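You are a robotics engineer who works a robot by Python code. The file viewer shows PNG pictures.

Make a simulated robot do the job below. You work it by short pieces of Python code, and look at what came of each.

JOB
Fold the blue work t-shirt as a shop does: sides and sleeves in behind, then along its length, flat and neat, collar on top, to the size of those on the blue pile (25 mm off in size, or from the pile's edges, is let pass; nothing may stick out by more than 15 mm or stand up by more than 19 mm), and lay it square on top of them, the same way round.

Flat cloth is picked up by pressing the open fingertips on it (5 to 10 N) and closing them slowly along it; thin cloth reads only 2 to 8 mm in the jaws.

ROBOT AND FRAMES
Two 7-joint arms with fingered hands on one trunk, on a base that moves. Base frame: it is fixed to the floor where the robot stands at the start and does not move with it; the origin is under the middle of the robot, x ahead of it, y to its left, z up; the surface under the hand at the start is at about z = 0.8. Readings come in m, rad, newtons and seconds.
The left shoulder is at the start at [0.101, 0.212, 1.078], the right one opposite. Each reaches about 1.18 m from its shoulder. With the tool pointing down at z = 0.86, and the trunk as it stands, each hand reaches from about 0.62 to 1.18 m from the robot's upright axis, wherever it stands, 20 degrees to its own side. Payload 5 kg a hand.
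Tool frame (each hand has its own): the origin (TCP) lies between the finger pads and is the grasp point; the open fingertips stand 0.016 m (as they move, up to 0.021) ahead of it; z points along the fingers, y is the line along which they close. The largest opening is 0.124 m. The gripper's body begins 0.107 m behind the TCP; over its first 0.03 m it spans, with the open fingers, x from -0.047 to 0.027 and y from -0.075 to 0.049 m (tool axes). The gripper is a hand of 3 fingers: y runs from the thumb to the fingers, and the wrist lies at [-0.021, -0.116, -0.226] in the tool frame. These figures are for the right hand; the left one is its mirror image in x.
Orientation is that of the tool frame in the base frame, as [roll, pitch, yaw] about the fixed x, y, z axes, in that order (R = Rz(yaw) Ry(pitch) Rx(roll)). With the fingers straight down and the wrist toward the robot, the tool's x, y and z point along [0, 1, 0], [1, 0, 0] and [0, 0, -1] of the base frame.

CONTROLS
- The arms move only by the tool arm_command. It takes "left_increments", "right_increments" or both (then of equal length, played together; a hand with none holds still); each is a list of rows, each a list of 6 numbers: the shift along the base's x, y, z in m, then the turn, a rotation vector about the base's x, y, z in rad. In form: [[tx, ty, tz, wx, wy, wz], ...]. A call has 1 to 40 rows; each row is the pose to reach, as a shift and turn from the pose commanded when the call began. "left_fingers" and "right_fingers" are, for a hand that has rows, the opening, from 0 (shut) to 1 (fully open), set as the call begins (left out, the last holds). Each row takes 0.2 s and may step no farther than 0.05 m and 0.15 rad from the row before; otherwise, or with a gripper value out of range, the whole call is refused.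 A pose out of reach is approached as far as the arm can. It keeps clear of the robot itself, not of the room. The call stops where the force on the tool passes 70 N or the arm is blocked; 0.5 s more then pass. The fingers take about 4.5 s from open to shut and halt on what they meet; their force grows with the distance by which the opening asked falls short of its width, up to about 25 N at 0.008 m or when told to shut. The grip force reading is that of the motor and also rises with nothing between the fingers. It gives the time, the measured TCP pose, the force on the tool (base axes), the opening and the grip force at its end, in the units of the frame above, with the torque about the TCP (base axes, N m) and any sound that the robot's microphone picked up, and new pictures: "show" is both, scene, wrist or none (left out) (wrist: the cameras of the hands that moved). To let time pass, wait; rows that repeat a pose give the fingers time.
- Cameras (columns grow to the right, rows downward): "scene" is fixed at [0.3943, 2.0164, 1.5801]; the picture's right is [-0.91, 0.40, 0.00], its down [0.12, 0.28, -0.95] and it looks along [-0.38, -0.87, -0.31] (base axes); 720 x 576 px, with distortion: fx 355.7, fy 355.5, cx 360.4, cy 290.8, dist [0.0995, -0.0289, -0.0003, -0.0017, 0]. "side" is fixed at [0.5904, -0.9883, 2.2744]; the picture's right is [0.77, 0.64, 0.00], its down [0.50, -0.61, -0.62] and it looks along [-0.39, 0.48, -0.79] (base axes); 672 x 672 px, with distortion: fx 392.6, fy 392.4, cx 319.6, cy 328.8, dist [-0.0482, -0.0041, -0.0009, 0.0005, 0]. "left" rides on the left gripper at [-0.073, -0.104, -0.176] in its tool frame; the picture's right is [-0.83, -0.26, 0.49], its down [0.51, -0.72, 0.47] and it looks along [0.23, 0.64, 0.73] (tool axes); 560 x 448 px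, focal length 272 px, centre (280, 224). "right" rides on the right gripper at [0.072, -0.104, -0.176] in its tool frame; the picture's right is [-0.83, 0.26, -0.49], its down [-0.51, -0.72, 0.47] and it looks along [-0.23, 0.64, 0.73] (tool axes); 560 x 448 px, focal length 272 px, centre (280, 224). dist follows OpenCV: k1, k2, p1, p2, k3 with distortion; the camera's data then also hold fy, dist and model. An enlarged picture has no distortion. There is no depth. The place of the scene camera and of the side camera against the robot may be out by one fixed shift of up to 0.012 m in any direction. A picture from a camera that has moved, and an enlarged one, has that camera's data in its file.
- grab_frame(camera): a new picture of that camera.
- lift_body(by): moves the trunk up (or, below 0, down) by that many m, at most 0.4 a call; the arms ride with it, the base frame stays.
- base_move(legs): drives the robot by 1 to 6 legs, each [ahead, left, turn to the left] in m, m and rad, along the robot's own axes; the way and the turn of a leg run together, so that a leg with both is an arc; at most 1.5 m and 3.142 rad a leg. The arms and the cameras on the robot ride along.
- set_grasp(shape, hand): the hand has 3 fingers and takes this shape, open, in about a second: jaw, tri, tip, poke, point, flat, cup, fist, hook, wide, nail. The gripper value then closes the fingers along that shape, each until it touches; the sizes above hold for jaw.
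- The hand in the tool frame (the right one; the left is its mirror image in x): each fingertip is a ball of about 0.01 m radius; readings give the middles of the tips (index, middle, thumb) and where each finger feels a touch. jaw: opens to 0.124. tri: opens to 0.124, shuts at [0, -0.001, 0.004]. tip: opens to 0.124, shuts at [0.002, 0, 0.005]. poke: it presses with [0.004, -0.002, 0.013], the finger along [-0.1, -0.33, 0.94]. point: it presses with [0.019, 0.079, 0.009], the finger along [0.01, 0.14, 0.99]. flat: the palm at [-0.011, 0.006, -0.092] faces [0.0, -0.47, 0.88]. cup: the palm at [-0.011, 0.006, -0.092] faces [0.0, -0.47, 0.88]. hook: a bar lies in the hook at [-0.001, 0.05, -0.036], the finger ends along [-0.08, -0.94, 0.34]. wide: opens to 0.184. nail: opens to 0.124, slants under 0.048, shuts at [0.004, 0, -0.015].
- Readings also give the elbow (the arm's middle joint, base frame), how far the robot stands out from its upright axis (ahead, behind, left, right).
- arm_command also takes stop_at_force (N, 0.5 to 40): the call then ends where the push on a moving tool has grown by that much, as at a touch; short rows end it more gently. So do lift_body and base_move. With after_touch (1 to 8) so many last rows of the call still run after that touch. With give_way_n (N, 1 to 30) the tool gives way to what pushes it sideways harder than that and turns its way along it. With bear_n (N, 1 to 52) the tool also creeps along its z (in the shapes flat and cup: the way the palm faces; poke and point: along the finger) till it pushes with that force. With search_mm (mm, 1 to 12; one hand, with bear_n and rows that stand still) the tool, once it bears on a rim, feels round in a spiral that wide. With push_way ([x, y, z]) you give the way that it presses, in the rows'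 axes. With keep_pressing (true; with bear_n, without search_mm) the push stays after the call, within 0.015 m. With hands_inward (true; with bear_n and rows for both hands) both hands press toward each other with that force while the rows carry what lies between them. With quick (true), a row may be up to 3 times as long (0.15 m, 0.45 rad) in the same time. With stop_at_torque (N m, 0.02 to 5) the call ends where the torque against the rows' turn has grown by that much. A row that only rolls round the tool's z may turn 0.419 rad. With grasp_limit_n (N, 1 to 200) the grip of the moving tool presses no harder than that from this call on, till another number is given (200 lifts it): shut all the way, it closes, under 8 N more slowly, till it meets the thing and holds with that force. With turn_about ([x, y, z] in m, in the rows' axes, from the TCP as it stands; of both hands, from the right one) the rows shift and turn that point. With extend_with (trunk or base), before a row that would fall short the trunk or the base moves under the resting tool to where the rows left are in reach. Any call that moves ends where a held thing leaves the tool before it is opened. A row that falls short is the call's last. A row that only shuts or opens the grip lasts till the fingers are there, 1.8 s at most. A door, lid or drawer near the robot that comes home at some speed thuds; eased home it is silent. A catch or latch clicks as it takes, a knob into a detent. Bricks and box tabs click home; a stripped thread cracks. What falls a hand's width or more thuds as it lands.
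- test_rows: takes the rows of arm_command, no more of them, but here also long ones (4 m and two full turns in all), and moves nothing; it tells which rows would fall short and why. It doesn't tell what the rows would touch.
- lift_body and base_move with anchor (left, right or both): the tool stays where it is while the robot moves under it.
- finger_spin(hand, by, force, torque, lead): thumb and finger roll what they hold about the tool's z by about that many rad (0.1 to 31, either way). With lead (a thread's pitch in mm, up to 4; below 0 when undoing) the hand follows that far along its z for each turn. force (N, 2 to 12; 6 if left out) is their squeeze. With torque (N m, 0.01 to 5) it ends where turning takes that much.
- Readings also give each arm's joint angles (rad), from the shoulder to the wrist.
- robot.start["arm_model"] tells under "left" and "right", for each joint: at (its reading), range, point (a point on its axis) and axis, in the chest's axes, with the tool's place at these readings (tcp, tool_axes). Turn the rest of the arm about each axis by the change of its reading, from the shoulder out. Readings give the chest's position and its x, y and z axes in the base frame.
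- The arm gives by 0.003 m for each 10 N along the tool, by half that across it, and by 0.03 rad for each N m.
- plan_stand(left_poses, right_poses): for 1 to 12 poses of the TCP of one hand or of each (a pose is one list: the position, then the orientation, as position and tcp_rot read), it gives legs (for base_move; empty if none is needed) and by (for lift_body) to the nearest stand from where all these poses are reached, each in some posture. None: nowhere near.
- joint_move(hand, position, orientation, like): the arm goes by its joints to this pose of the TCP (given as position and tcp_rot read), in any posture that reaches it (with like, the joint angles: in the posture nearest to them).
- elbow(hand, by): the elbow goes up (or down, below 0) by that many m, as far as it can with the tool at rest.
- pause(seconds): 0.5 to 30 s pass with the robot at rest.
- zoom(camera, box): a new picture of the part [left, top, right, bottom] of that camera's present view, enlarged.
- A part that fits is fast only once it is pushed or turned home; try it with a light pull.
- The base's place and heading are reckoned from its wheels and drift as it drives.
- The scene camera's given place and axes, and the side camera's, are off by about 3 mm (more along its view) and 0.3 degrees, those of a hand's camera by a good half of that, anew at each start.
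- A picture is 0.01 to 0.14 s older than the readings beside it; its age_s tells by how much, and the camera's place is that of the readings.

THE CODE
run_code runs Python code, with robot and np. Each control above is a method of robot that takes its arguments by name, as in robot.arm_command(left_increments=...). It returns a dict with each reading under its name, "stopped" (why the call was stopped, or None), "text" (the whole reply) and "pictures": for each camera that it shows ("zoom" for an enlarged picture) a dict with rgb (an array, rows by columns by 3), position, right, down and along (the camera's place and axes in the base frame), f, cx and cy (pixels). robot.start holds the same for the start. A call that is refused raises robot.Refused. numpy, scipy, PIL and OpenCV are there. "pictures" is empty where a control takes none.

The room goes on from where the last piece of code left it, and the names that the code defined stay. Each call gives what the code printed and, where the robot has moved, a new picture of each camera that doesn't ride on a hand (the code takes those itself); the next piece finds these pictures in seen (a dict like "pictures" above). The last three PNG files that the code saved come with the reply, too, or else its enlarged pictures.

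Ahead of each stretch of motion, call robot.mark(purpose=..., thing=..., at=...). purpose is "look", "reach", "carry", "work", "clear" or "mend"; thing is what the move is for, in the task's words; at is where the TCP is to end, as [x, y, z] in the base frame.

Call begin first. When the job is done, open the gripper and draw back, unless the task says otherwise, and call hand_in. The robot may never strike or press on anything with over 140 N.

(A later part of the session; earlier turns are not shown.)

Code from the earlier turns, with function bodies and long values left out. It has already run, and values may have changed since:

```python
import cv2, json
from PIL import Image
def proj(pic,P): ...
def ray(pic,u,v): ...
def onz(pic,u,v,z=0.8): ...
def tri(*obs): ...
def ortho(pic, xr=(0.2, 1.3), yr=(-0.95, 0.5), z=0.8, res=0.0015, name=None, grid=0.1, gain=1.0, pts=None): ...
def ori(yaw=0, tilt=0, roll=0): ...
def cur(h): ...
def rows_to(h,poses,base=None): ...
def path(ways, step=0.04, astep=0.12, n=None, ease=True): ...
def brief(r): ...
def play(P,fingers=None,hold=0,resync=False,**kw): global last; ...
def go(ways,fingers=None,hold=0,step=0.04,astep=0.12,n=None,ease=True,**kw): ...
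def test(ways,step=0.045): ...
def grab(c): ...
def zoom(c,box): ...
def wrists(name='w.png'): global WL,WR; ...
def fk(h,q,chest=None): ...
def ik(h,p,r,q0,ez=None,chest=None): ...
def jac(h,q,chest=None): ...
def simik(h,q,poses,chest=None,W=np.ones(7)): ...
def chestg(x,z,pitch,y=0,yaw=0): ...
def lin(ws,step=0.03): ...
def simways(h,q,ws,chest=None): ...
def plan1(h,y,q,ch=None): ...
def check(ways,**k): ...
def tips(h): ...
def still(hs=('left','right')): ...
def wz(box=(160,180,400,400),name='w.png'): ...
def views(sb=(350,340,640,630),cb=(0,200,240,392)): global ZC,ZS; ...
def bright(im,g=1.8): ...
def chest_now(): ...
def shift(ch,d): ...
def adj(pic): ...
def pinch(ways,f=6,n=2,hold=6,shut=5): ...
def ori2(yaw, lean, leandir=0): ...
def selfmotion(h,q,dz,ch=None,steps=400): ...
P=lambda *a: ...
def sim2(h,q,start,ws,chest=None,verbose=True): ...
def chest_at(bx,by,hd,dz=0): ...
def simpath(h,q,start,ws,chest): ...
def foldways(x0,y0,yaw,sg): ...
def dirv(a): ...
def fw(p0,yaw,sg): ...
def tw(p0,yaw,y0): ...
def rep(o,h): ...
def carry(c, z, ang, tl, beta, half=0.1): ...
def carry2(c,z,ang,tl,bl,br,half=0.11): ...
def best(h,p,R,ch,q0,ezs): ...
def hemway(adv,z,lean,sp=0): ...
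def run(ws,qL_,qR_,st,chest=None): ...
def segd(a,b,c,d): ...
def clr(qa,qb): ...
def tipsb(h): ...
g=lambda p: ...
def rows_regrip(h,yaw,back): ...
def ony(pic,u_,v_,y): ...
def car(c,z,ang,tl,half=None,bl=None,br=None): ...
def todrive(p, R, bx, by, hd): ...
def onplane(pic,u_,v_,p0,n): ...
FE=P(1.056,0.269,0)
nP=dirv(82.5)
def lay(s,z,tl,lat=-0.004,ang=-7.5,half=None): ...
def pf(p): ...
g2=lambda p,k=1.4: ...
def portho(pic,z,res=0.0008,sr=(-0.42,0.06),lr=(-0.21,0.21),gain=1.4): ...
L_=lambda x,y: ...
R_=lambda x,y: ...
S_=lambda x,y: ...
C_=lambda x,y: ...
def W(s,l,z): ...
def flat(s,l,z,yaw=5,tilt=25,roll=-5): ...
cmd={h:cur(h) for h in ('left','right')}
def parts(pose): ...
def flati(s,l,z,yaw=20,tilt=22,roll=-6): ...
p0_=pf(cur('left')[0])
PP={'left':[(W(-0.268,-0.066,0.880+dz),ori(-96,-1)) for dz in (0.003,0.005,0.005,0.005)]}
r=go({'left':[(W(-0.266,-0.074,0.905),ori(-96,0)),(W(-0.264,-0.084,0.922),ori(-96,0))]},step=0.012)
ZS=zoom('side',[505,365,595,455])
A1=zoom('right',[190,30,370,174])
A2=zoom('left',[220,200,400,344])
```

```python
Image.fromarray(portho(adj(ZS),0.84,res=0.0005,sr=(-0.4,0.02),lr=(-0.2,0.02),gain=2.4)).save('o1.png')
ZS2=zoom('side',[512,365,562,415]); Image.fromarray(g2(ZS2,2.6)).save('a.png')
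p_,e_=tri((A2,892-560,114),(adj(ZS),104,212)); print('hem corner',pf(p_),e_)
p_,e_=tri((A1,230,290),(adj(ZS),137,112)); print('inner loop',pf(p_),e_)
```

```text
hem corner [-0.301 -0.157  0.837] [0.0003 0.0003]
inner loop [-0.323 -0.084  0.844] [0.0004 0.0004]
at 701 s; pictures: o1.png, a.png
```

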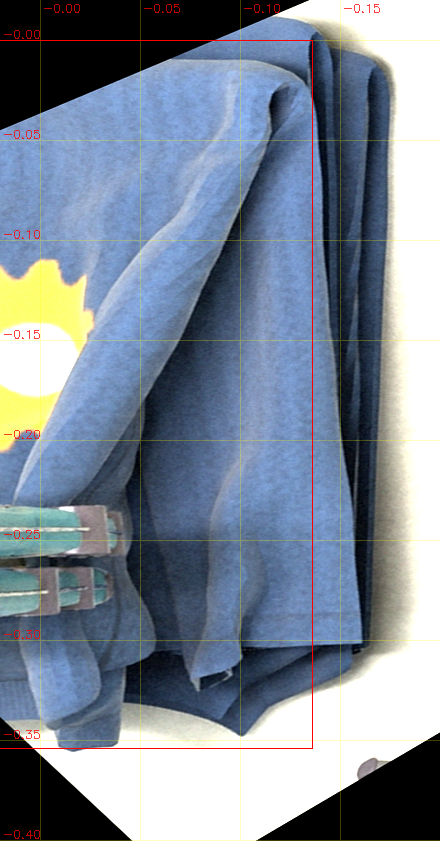

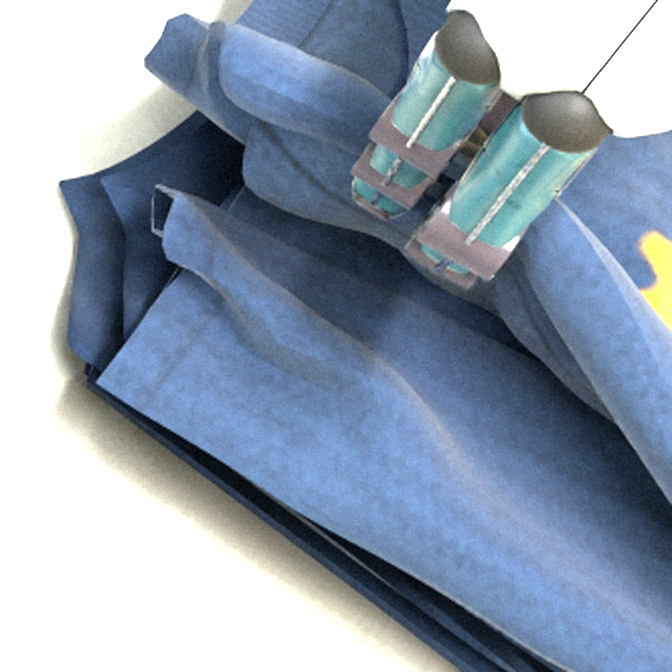

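```python
robot.mark(purpose='mend',thing='blue work t-shirt',at=list(flati(-0.24,-0.06,0.853)[0].round(3)))
ways={'right':[flati(-0.30,-0.175,0.866,16,23),flati(-0.262,-0.165,0.856,16,24),flati(-0.255,-0.142,0.849,16,24,-7)],
      'left':[(W(-0.262,-0.080,0.935),ori(-96,0)),(W(-0.258,-0.074,0.946),ori(-96,0)),(W(-0.256,-0.072,0.95),ori(-96,0))]}
parts(ways['right'][-1])
t=test(ways); print(check(ways))
if 'every row' in t['text']:
    r=go(ways,step=0.025)
    print([pf(x) for x in tipsb('right')])
    r=go({'right':[flati(-0.252,-0.125,0.8505,16,24,-7),flati(-0.24,-0.065,0.853,16,25,-7)]},step=0.009,stop_at_force=5)
    print([pf(x) for x in tipsb('right')])
    ZS=zoom('side',[505,365,595,455]); Image.fromarray(g2(ZS,2.0)).save('a.png')
    Image.fromarray(portho(adj(ZS),0.84,res=0.0005,sr=(-0.4,0.02),lr=(-0.2,0.02),gain=2.4)).save('o1.png')
```

```text
mid [0.807 0.136 0.851] [-0.23  -0.164  0.851]
   idx [0.785 0.161 0.849] [-0.255 -0.142  0.849]
   thumb [0.72 0.18 0.85] [-0.321 -0.132  0.85 ]
   knuckle [0.693 0.122 0.879] [-0.341 -0.193  0.879]
   heel [0.59  0.091 0.862] [-0.439 -0.238  0.862]
   cam [0.515 0.147 0.884] [-0.52  -0.191  0.884]
   wrist [0.509 0.055 0.936] [-0.514 -0.284  0.936]
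every row is in reach
left fingertips at the last pose, as now bent (base frame): [[0.784, 0.223, 0.944], [0.807, 0.221, 0.945], [0.795, 0.244, 0.945]]
right fingertips at the last pose, as now bent (base frame): [[0.785, 0.161, 0.849], [0.806, 0.135, 0.853], [0.72, 0.179, 0.85]]
right elbow end [ 0.35 -0.3   1.14] minz 1.14 y -0.35 -0.3 q [ 0.78  1.01 -1.53  2.04 -0.52 -0.89  1.57] err 0.0
left elbow end [0.61 0.7  1.32] minz 1.31 y 0.69 0.7 q [ 1.66  0.5  -1.87  1.6   1.99 -0.73 -0.84] err 0.0
True
t 703.8 stopped None
left [0.7925, 0.2305, 0.9498] [3.142, 0.005, -0.106] F [0.0, 0.7, -0.2] gap 0.0 grip 15.6
right [0.6987, 0.1106, 0.7758] [2.716, 0.116, 1.846] F [0.0, -0.4, 0.9] gap 0.0 grip 0.1
[array([-0.255, -0.143,  0.85 ]), array([-0.231, -0.167,  0.852]), array([-0.321, -0.133,  0.851])]
t 707.8 stopped None
left [0.7931, 0.2308, 0.9498] [3.142, 0.005, -0.106] F [-0.1, 0.6, -0.2] gap 0.0 grip 15.2
right [0.7245, 0.1852, 0.7776] [2.706, 0.119, 1.844] F [-0.5, -0.9, 0.8] gap 0.0 grip 0.1
[array([-0.24 , -0.066,  0.853]), array([-0.216, -0.09 ,  0.855]), array([-0.306, -0.055,  0.853])]
at 708 s; pictures: scene, side, a.png, o1.png
```

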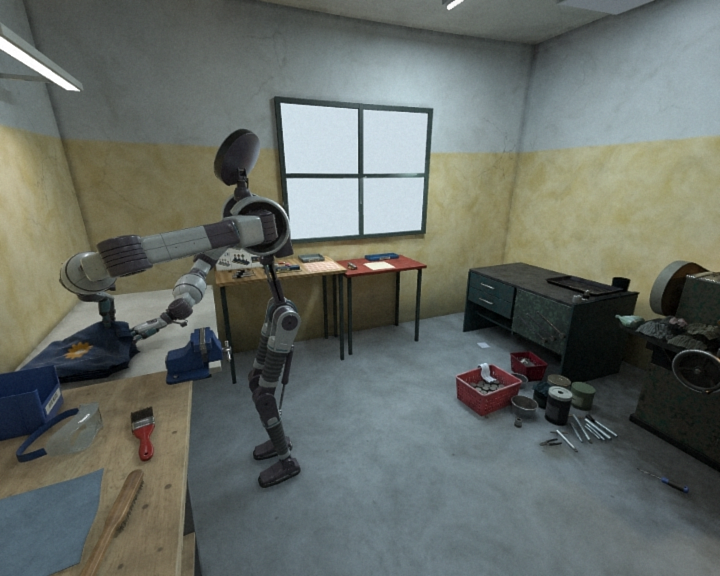

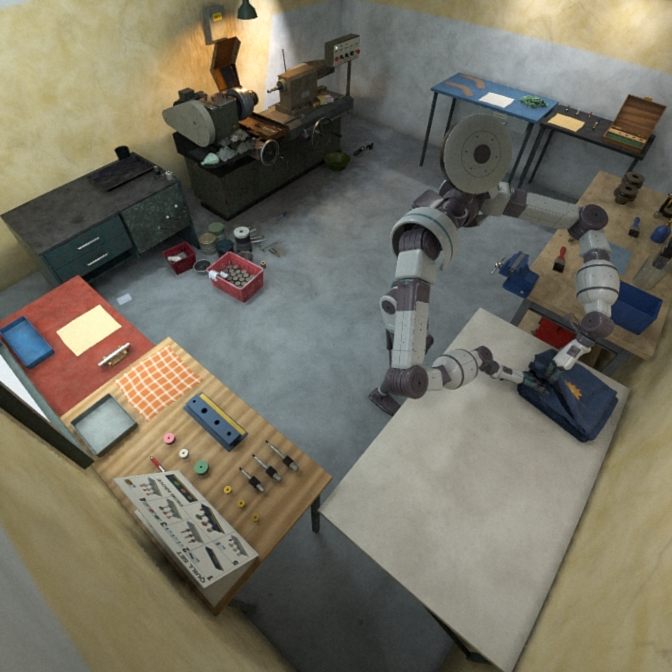

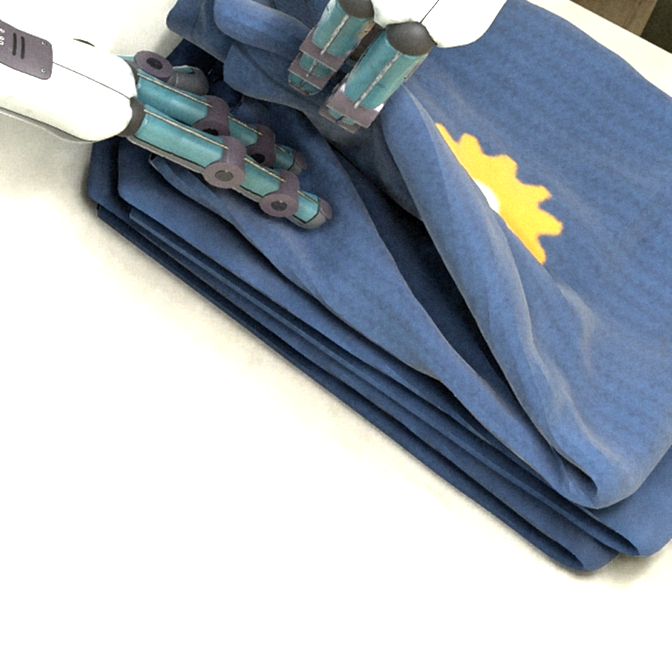

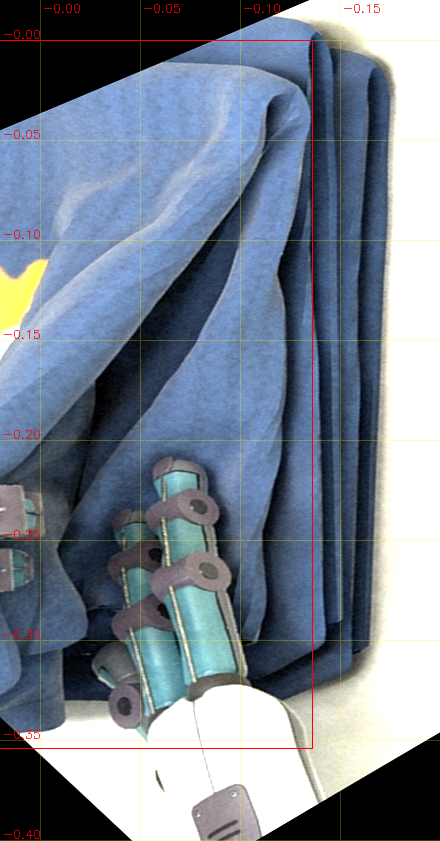

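```python
ways={'right':[flati(-0.24,-0.065,0.864,16,25,-7),flati(-0.245,-0.067,0.876,16,25,-7),flati(-0.30,-0.085,0.884,16,25,-7),flati(-0.395,-0.12,0.89,16,25,-7)]}
r=go(ways,step=0.02)
ZS=zoom('side',[505,365,595,455]); Image.fromarray(g2(ZS,2.0)).save('a.png')
Image.fromarray(portho(adj(ZS),0.84,res=0.0005,sr=(-0.4,0.02),lr=(-0.2,0.02),gain=2.4)).save('o1.png')
WR=grab('right'); WL=grab('left'); Image.fromarray(np.hstack([g2(WL,1.8),g2(WR,1.8)])).save('w.png')
```

```text
t 710.8 stopped None
left [0.793, 0.2309, 0.9498] [3.142, 0.005, -0.105] F [-0.1, 0.5, 0.0] gap 0.0 grip 15.0
right [0.5635, 0.151, 0.8149] [2.701, 0.112, 1.846] F [0.0, -0.5, 0.5] gap 0.0 grip 0.0
at 711 s; pictures: scene, side, a.png, o1.png, w.png
```

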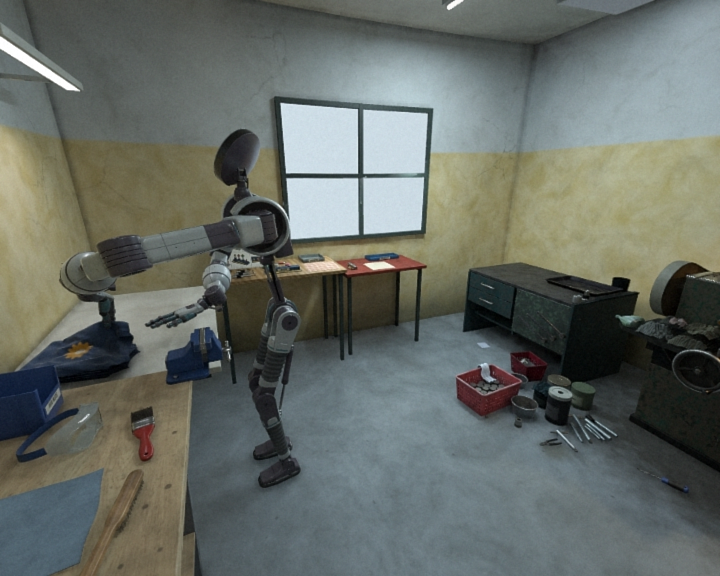

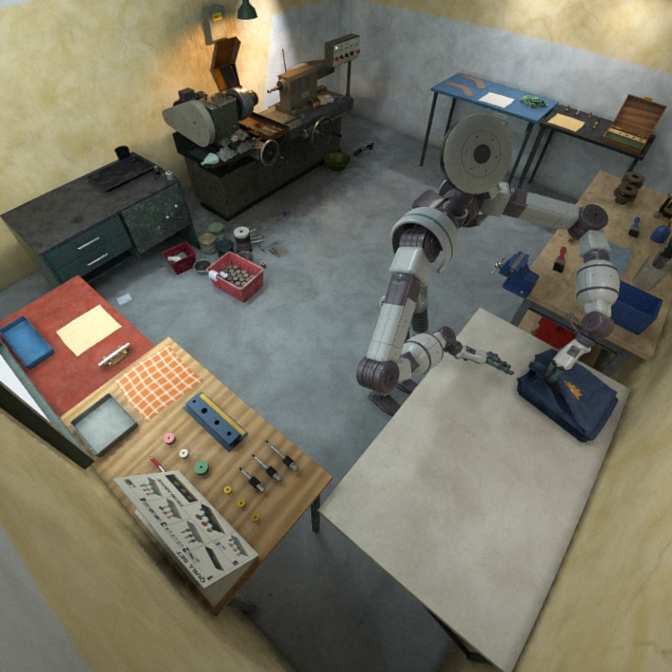

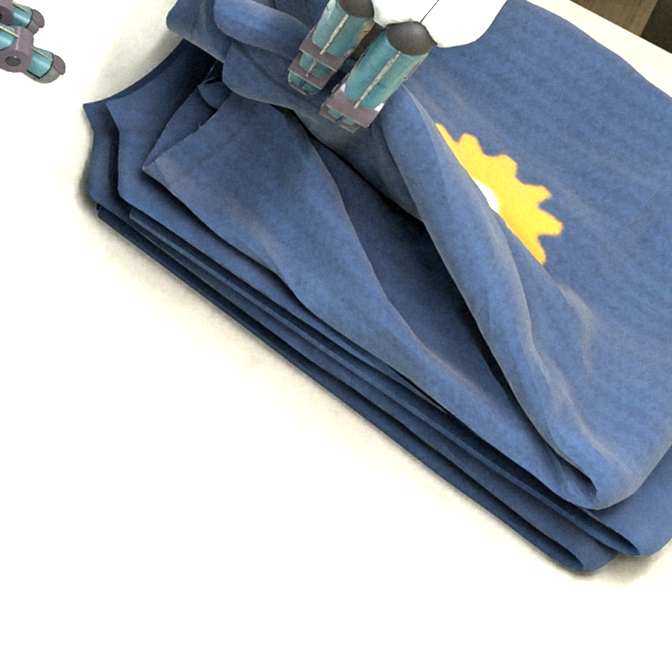

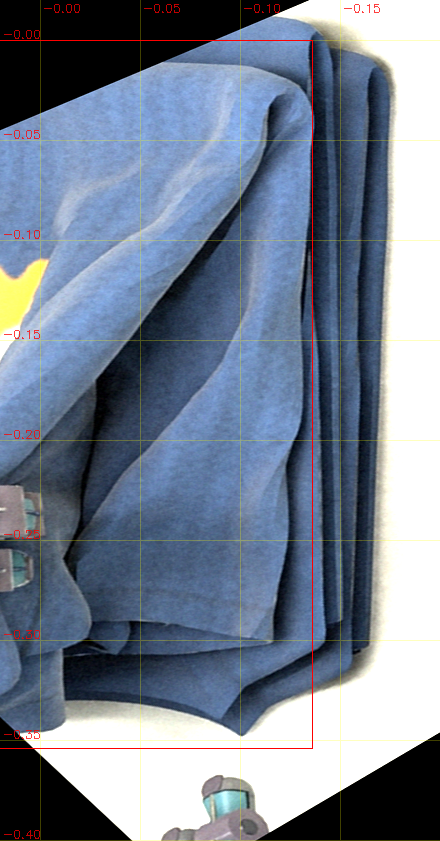

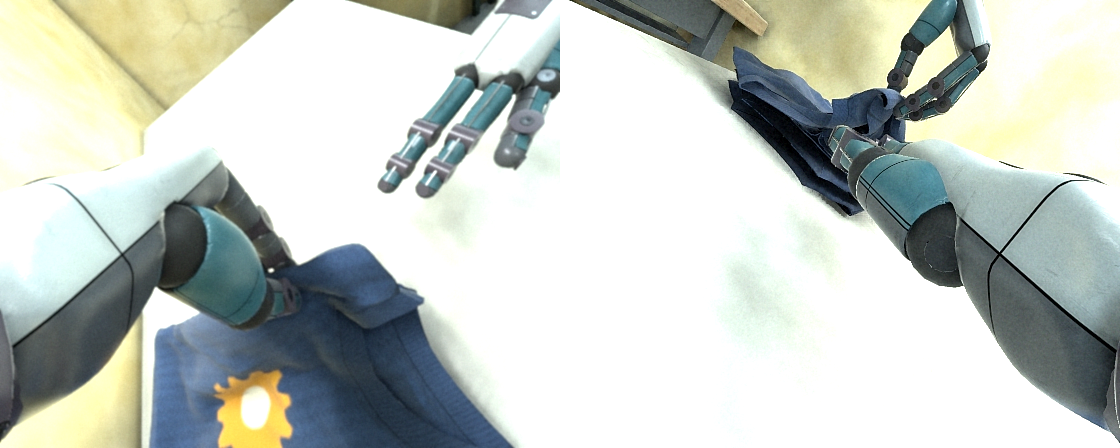

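```python
robot.mark(purpose='mend',thing='blue work t-shirt',at=list(W(-0.271,-0.127,0.87).round(3)))
r=go({'left':[(W(-0.263,-0.093,0.918),ori(-96,0)),(W(-0.268,-0.111,0.892),ori(-96,1)),(W(-0.271,-0.126,0.873),ori(-96,3))]},step=0.014)
ZS=zoom('side',[500,335,625,460]); Image.fromarray(g2(ZS,1.8)).save('a.png')
ZC=zoom('scene',[45,315,155,397]); Image.fromarray(g2(ZC,2.2)).save('b.png')
WR=grab('right'); WL=grab('left'); Image.fromarray(np.hstack([g2(WL,1.8),g2(zoom('right',[150,30,380,230]),2.0)])).save('w.png')
```

```text
t 713.2 stopped None
left [0.7712, 0.1791, 0.8723] [3.093, -0.002, -0.105] F [0.0, 0.8, 0.4] gap 0.0 grip 15.2
right [0.564, 0.1509, 0.8148] [2.701, 0.112, 1.846] F [-0.3, -0.3, 1.0] gap 0.0 grip 0.1
at 714 s; pictures: scene, side, a.png, b.png, w.png
```

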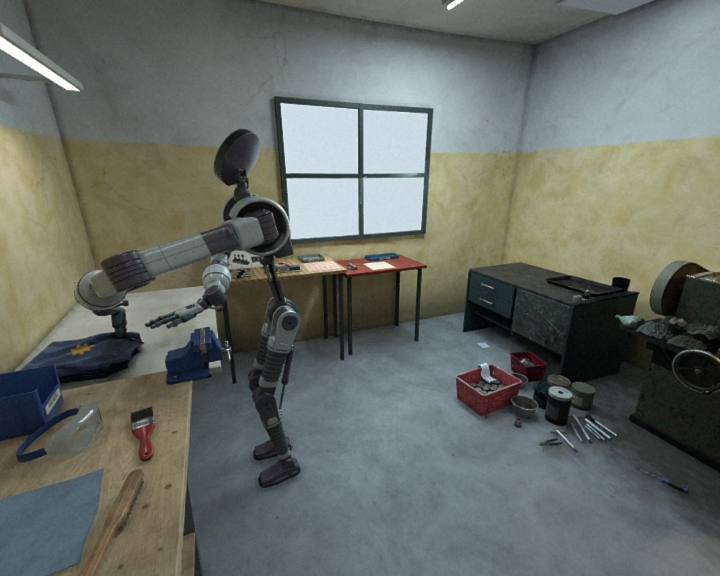

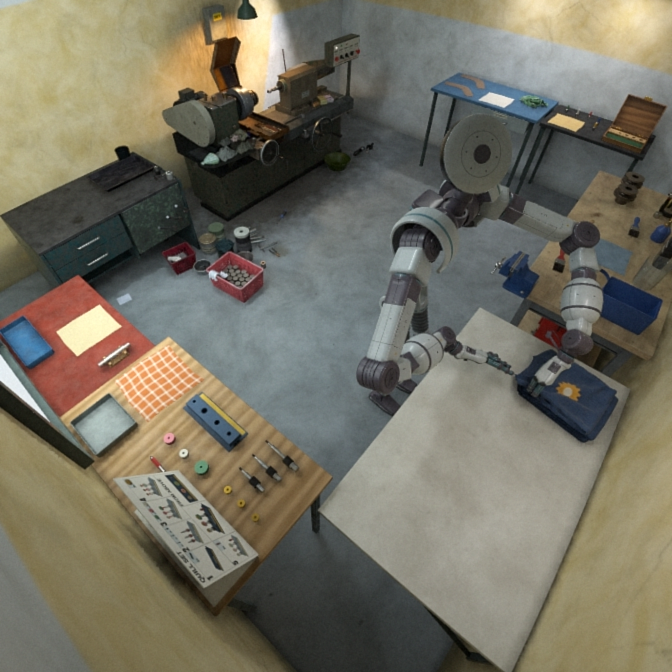

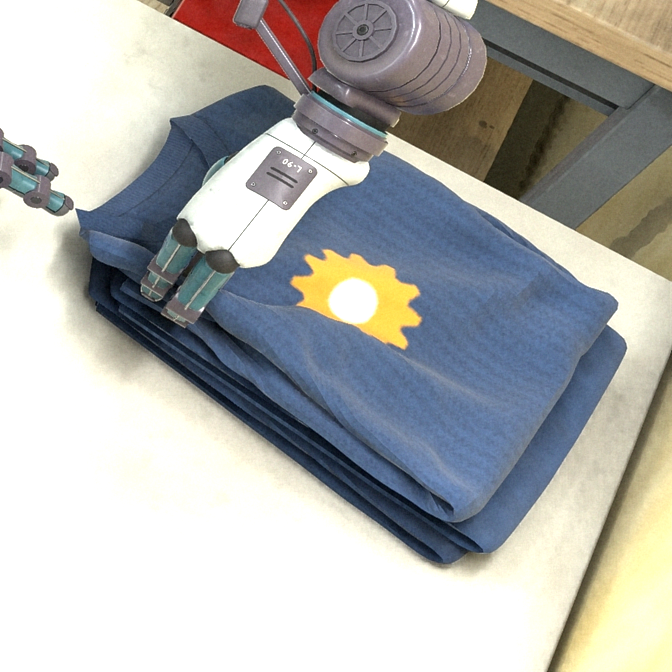

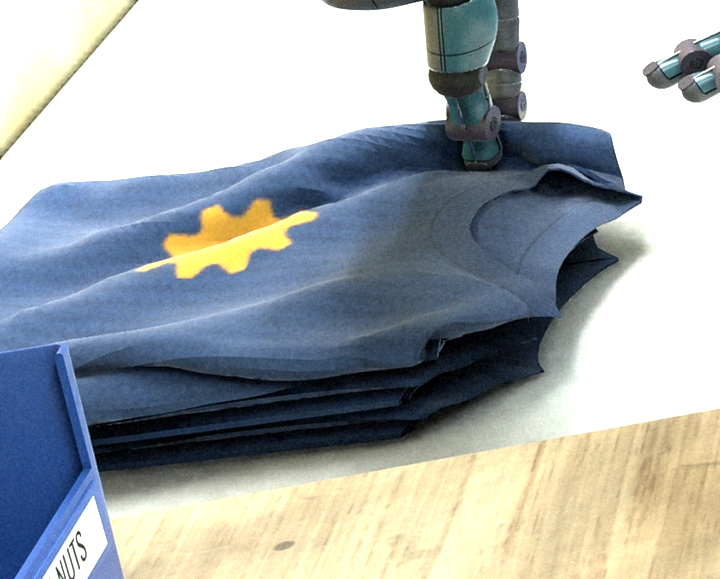

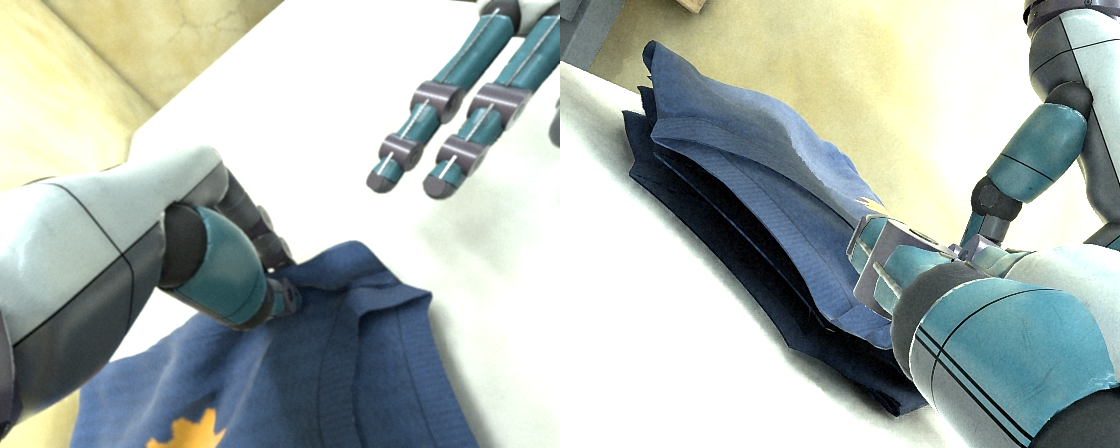

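```python
print('L shoulder',pf(tri((adj(ZS),258,87),(adj(ZC),432,340))[0]),'L tip',pf(tri((adj(ZS),170,119),(adj(ZC),558,316))[0]),'R tip',pf(tri((adj(ZS),76,210),(adj(ZC),641,197))[0]))
robot.mark(purpose='clear',thing='blue work t-shirt',at=list(W(-0.25,0.12,0.99).round(3)))
r=go({'left':[(W(-0.271,-0.118,0.867),ori(-96,4))]},step=0.006,ease=False)
PP=[(W(-0.271,l_,z_),ori(-96,4)) for l_,z_ in [(-0.119,0.867),(-0.121,0.869),(-0.123,0.874),(-0.124,0.884),(-0.124,0.90)]]
sv=cmd['left']; cmd['left']=PP[-1]
P2=path({'left':[(W(-0.27,-0.08,0.945),ori(-85,3)),(W(-0.26,0.14,0.99),ori(-50,3))]},step=0.04)['left']; cmd['left']=sv
r=play({'left':PP+P2[1:]},fingers=0.3)
ZS=zoom('side',[500,335,625,460]); Image.fromarray(g2(ZS,1.8)).save('a.png')
ZC=zoom('scene',[25,310,155,400]); Image.fromarray(g2(ZC,2.0)).save('b.png')
WR=grab('right'); WL=grab('left'); Image.fromarray(np.hstack([g2(WL,1.6),g2(zoom('right',[150,30,380,230]),2.0)])).save('w.png')
```

```text
L shoulder [-0.316  0.135  0.855] L tip [-0.355  0.069  0.83 ] R tip [-0.365 -0.084  0.835]
t 714.8 stopped None
left [0.7722, 0.1871, 0.8675] [3.072, 0.004, -0.105] F [-0.2, 0.6, 0.5] gap 0.0 grip 15.6
right [0.5643, 0.1514, 0.8152] [2.701, 0.112, 1.846] F [-0.3, -0.2, 1.0] gap 0.0 grip 0.1
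t 718.5 stopped None
left [0.8171, 0.4415, 0.9895] [3.088, 0.001, 0.7] F [-0.3, 0.7, 0.2] gap 0.0371 grip 0.1
right [0.5643, 0.1513, 0.815] [2.701, 0.112, 1.846] F [-0.4, -0.8, 0.6] gap 0.0 grip 0.1
at 718 s; pictures: scene, side, a.png, b.png, w.png
```

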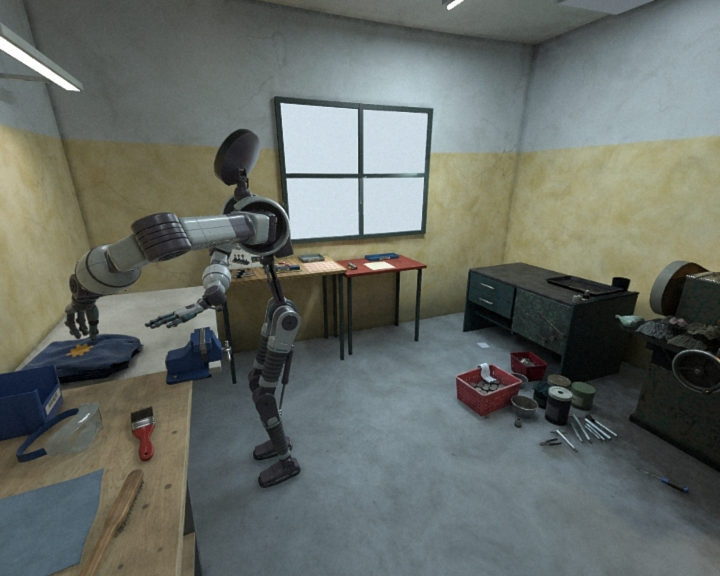

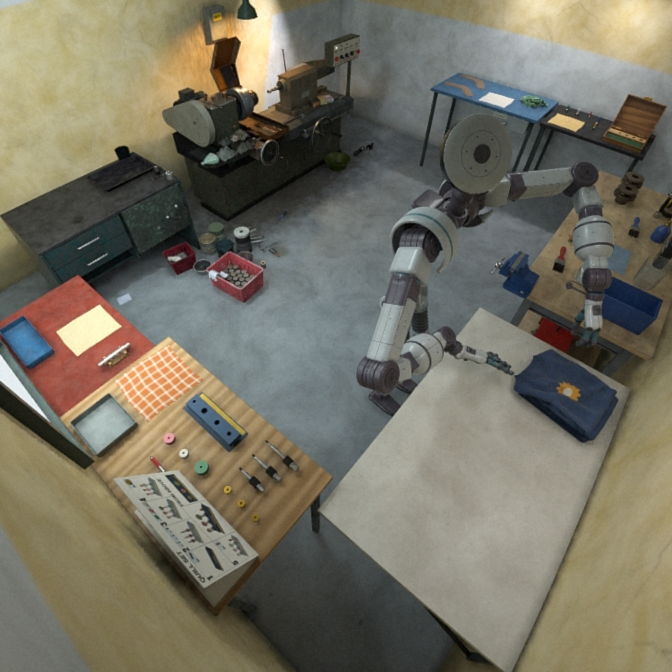

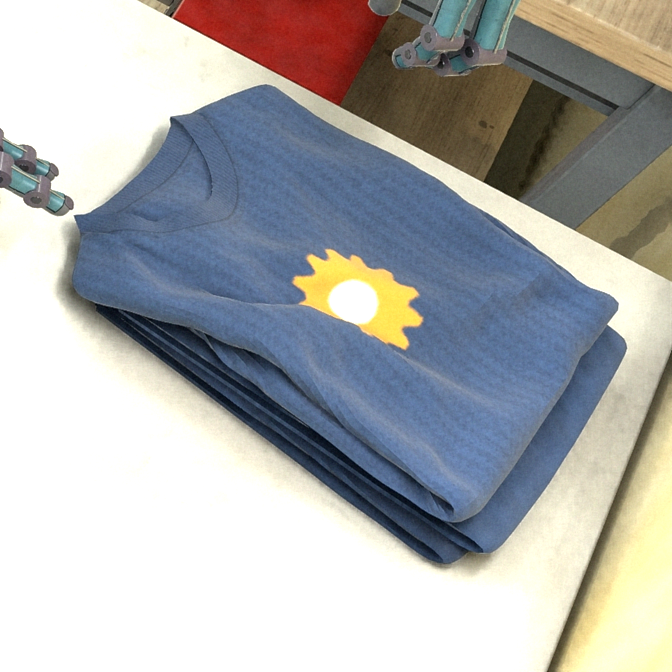

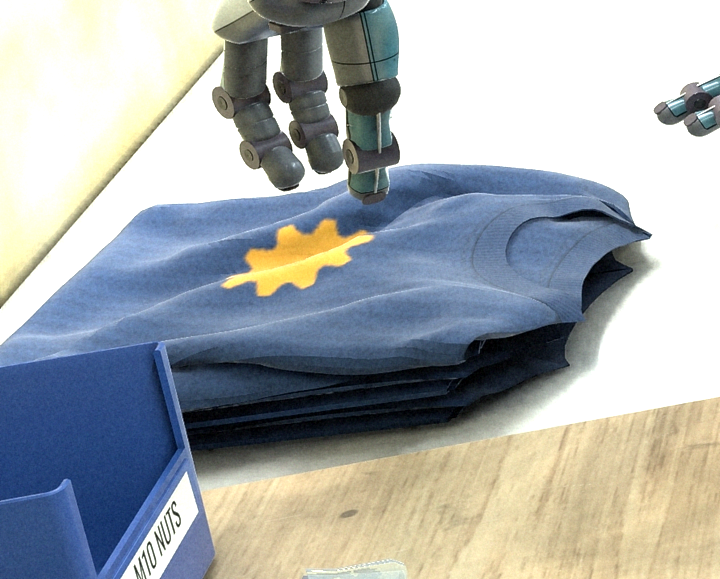

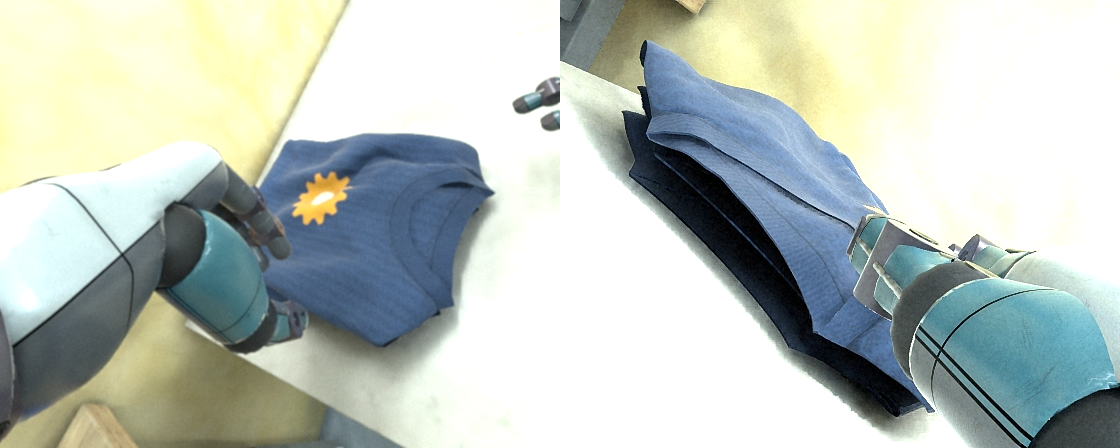

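```python
ZL=zoom('left',[245,115,515,365])
def onl(pic,u_,v_,l): return pf(onplane(pic,u_,v_,FE+nP*l,nP))
print('logo',pf(tri((adj(ZS),354,301),(WL,322,198))[0]))
print('hump by scene',[onl(adj(ZC),425,164,l) for l in (-0.09,-0.11,-0.13)])
print('hump by wrist',[onl(WL,365,133,l) for l in (-0.09,-0.11,-0.13)])
print('hump by side',[onl(adj(ZS),290,303,l) for l in (-0.07,-0.09,-0.11)])
print('ridge2 scene',[onl(adj(ZC),480,193,l) for l in (-0.03,-0.05,-0.07)])
print('R sh',pf(tri((adj(ZS),75,285),(WL,476,152))[0]),'L sh',pf(tri((adj(ZS),265,85),(WL,384,346))[0]))
Image.fromarray(np.hstack([portho(ZL,0.855,gain=1.7),portho(adj(ZS),0.845,gain=1.7)])).save('o1.png')
Image.fromarray(cv2.resize(g2(ZL,1.7),None,fx=1.5,fy=1.5)).save('w.png')
```

```text
logo [-0.163 -0.019  0.861]
hump by scene [array([-0.223, -0.09 ,  0.895]), array([-0.215, -0.11 ,  0.887]), array([-0.208, -0.13 ,  0.879])]
hump by wrist [array([-0.221, -0.09 ,  0.918]), array([-0.208, -0.11 ,  0.899]), array([-0.194, -0.13 ,  0.88 ])]
hump by side [array([-0.198, -0.07 ,  0.874]), array([-0.2  , -0.09 ,  0.896]), array([-0.202, -0.11 ,  0.919])]
ridge2 scene [array([-0.275, -0.03 ,  0.891]), array([-0.268, -0.05 ,  0.883]), array([-0.261, -0.07 ,  0.875])]
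R sh [-0.328 -0.143  0.824] L sh [-0.313  0.139  0.857]
at 718 s; pictures: o1.png, w.png
```

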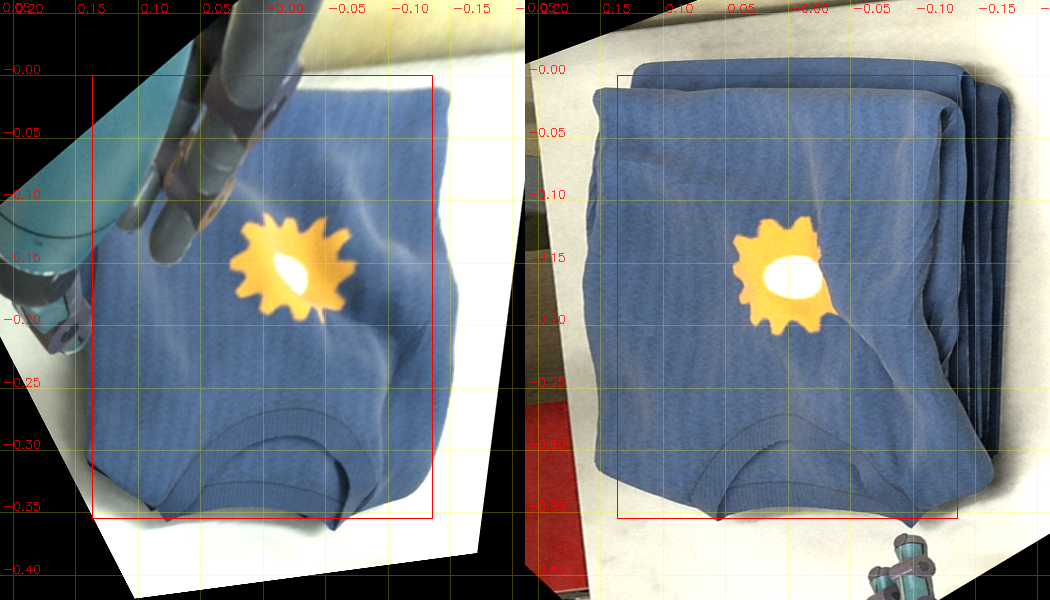

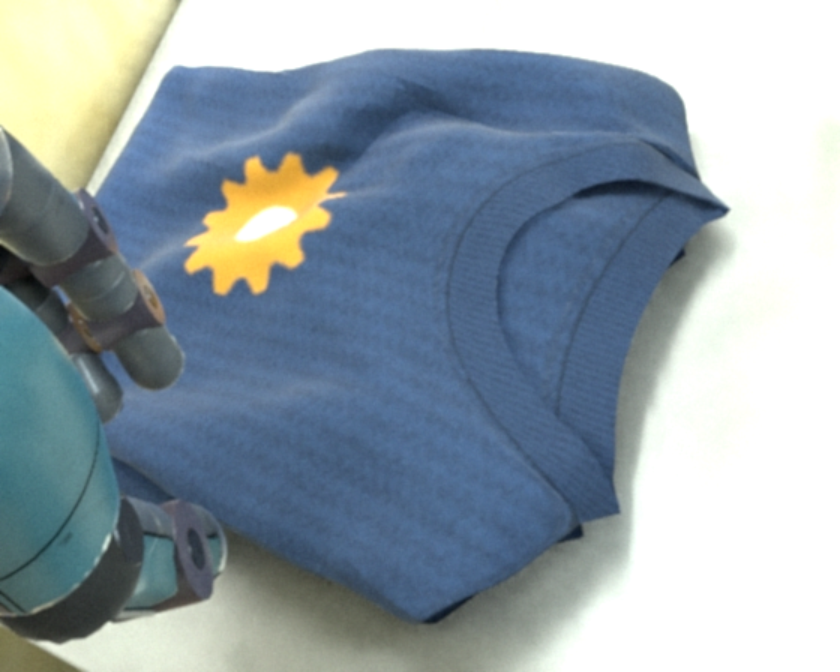

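```python
pose=flati(-0.18,-0.09,0.853,0,29,-5); parts(pose)
robot.mark(purpose='work',thing='blue work t-shirt',at=list(pose[0].round(3)))
ways={'right':[flati(-0.33,-0.105,0.915,10,26,-6),flati(-0.20,-0.09,0.912,2,28,-5),flati(-0.18,-0.09,0.885,0,29,-5),flati(-0.18,-0.09,0.866,0,29,-5)]}
t=test(ways); print(check(ways))
if 'every row' in t['text']:
    r=go(ways,step=0.03)
    r=go({'right':[flati(-0.18,-0.09,0.846,0,29,-5)]},step=0.005,stop_at_force=9,ease=False)
    print([pf(x) for x in tipsb('right')],r.get('right_touch'))
    ZS=zoom('side',[500,335,625,460]); Image.fromarray(g2(ZS,1.8)).save('a.png')
    ZC=zoom('scene',[25,310,175,400]); Image.fromarray(g2(ZC,2.0)).save('b.png')
    ZL=zoom('left',[245,95,545,365]); Image.fromarray(cv2.resize(g2(ZL,1.7),None,fx=1.5,fy=1.5)).save('w.png')
```

```text
mid [0.88  0.173 0.855] [-0.162 -0.119  0.855]
   idx [0.866 0.203 0.853] [-0.18  -0.09   0.853]
   thumb [0.809 0.238 0.85 ] [-0.241 -0.063  0.85 ]
   knuckle [0.764 0.189 0.874] [-0.279 -0.117  0.874]
   heel [0.659 0.187 0.848] [-0.383 -0.133  0.848]
   cam [0.6   0.261 0.867] [-0.451 -0.068  0.867]
   wrist [0.565 0.171 0.913] [-0.474 -0.161  0.913]
every row is in reach
right fingertips at the last pose, as now bent (base frame): [[0.865, 0.203, 0.866], [0.879, 0.172, 0.869], [0.808, 0.238, 0.864]]
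right elbow end [ 0.4  -0.22  1.06] minz 1.06 y -0.31 -0.22 q [ 0.78  0.75 -1.44  1.9  -0.49 -1.19  1.6 ] err 0.0
True
t 721.3 stopped None
left [0.8165, 0.4412, 0.9895] [3.09, 0.002, 0.698] F [-0.2, 0.6, -0.2] gap 0.0371 grip 0.1
right [0.7755, 0.1804, 0.7845] [2.63, 0.078, 1.571] F [0.1, -0.3, 3.4] gap 0.0 grip 0.0
t 723.4 stopped stopped in row 5 (right hand): the force on the tool changed by as much as was asked; the commanded pose now lies on the row's line, as far along as the tool got
left [0.8166, 0.4411, 0.9897] [3.088, 0.002, 0.698] F [-0.1, 0.7, 0.2] gap 0.0371 grip 0.0
right [0.7763, 0.181, 0.7766] [2.622, 0.062, 1.57] F [-0.5, -0.2, 7.4] gap 0.1192 grip 0.0
[array([-0.182, -0.091,  0.861]), array([-0.164, -0.121,  0.863]), array([-0.241, -0.064,  0.857])] None
at 724 s; pictures: scene, side, a.png, b.png, w.png
```

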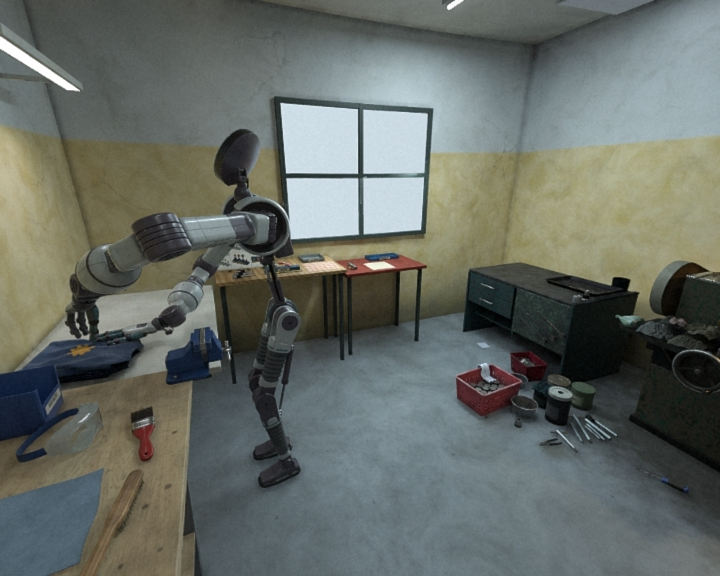

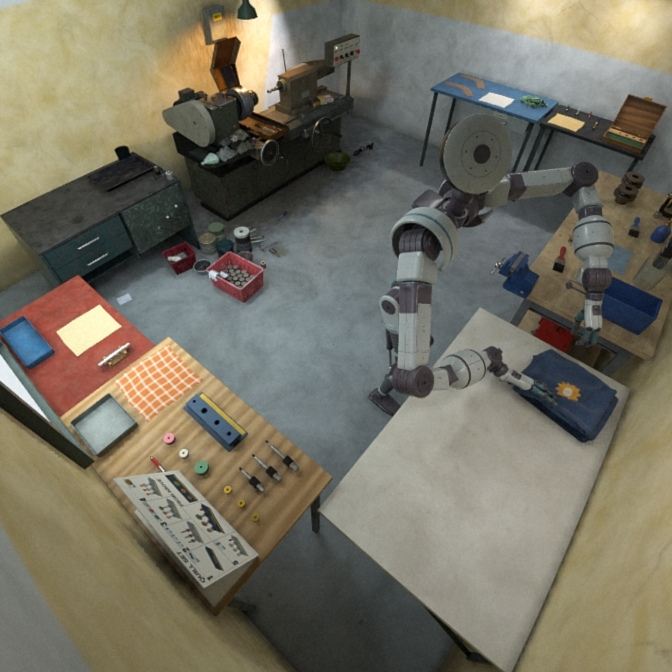

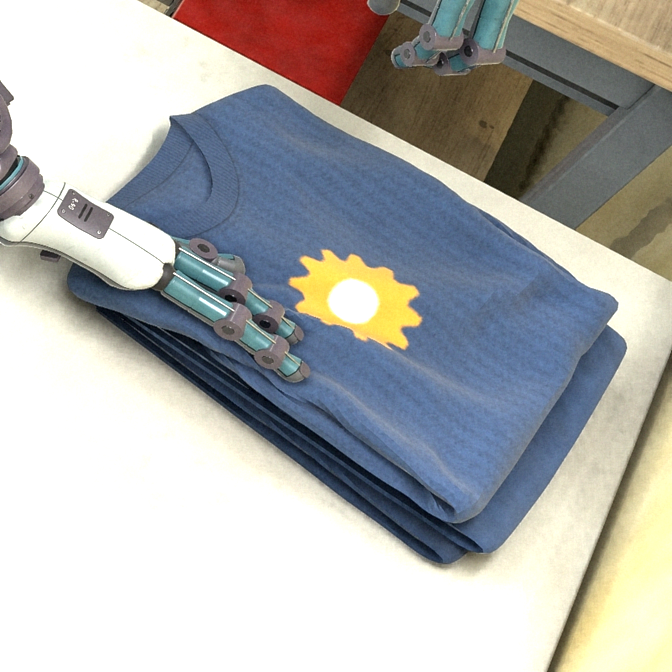

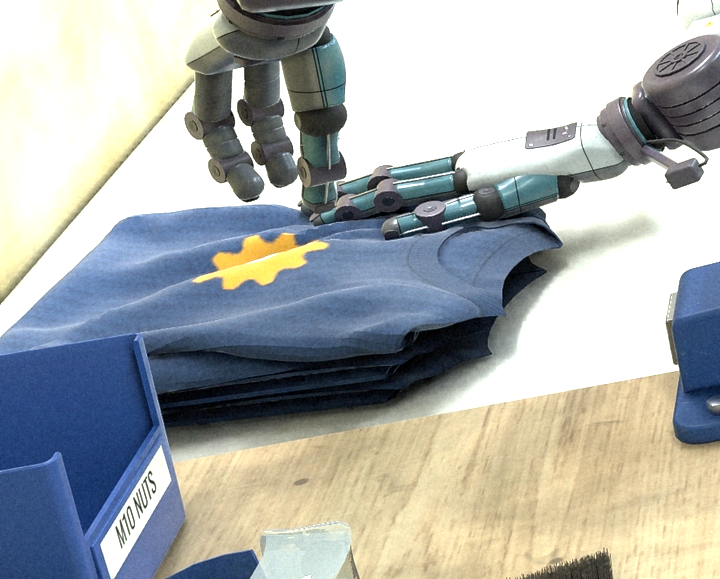

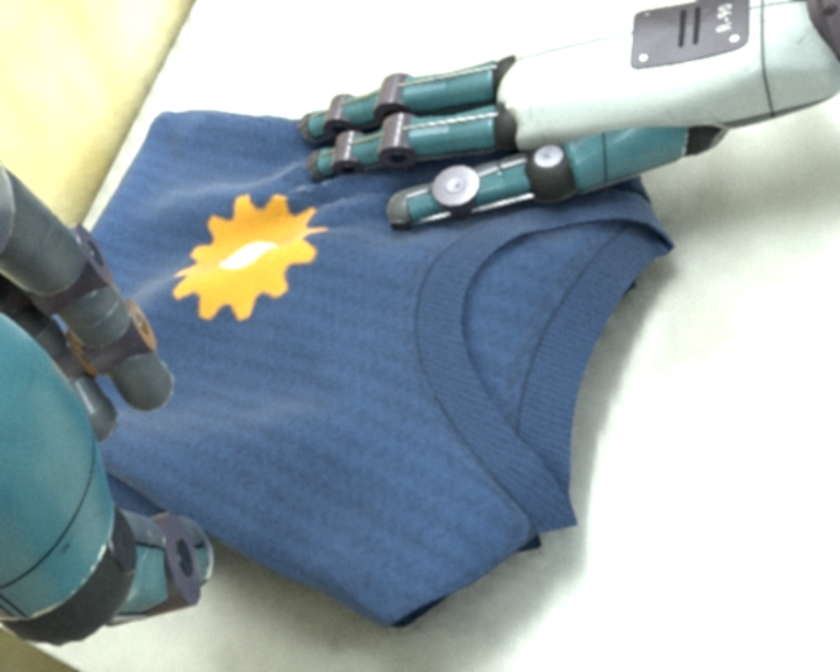

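```python
r=go({'right':[flati(-0.18,-0.09,0.885,0,29,-5),flati(-0.20,-0.09,0.935,0,27,-5)]},step=0.02)
if r['stopped']: r=go({'right':[flati(-0.20,-0.09,0.935,0,27,-5)]},step=0.02)
ZS=zoom('side',[500,335,625,460]); Image.fromarray(g2(ZS,1.8)).save('a.png')
ZC=zoom('scene',[25,310,155,400]); Image.fromarray(g2(ZC,2.0)).save('b.png')
ZL=zoom('left',[245,115,515,365]); Image.fromarray(cv2.resize(g2(ZL,1.7),None,fx=1.5,fy=1.5)).save('w.png')
```

```text
t 725.3 stopped None
left [0.8169, 0.4411, 0.9899] [3.088, 0.002, 0.698] F [-0.1, 0.7, -0.1] gap 0.0371 grip 0.1
right [0.7535, 0.1816, 0.8537] [2.678, 0.102, 1.567] F [-0.3, -0.4, 0.6] gap 0.0 grip 0.1
at 725 s; pictures: scene, side, a.png, b.png, w.png
```

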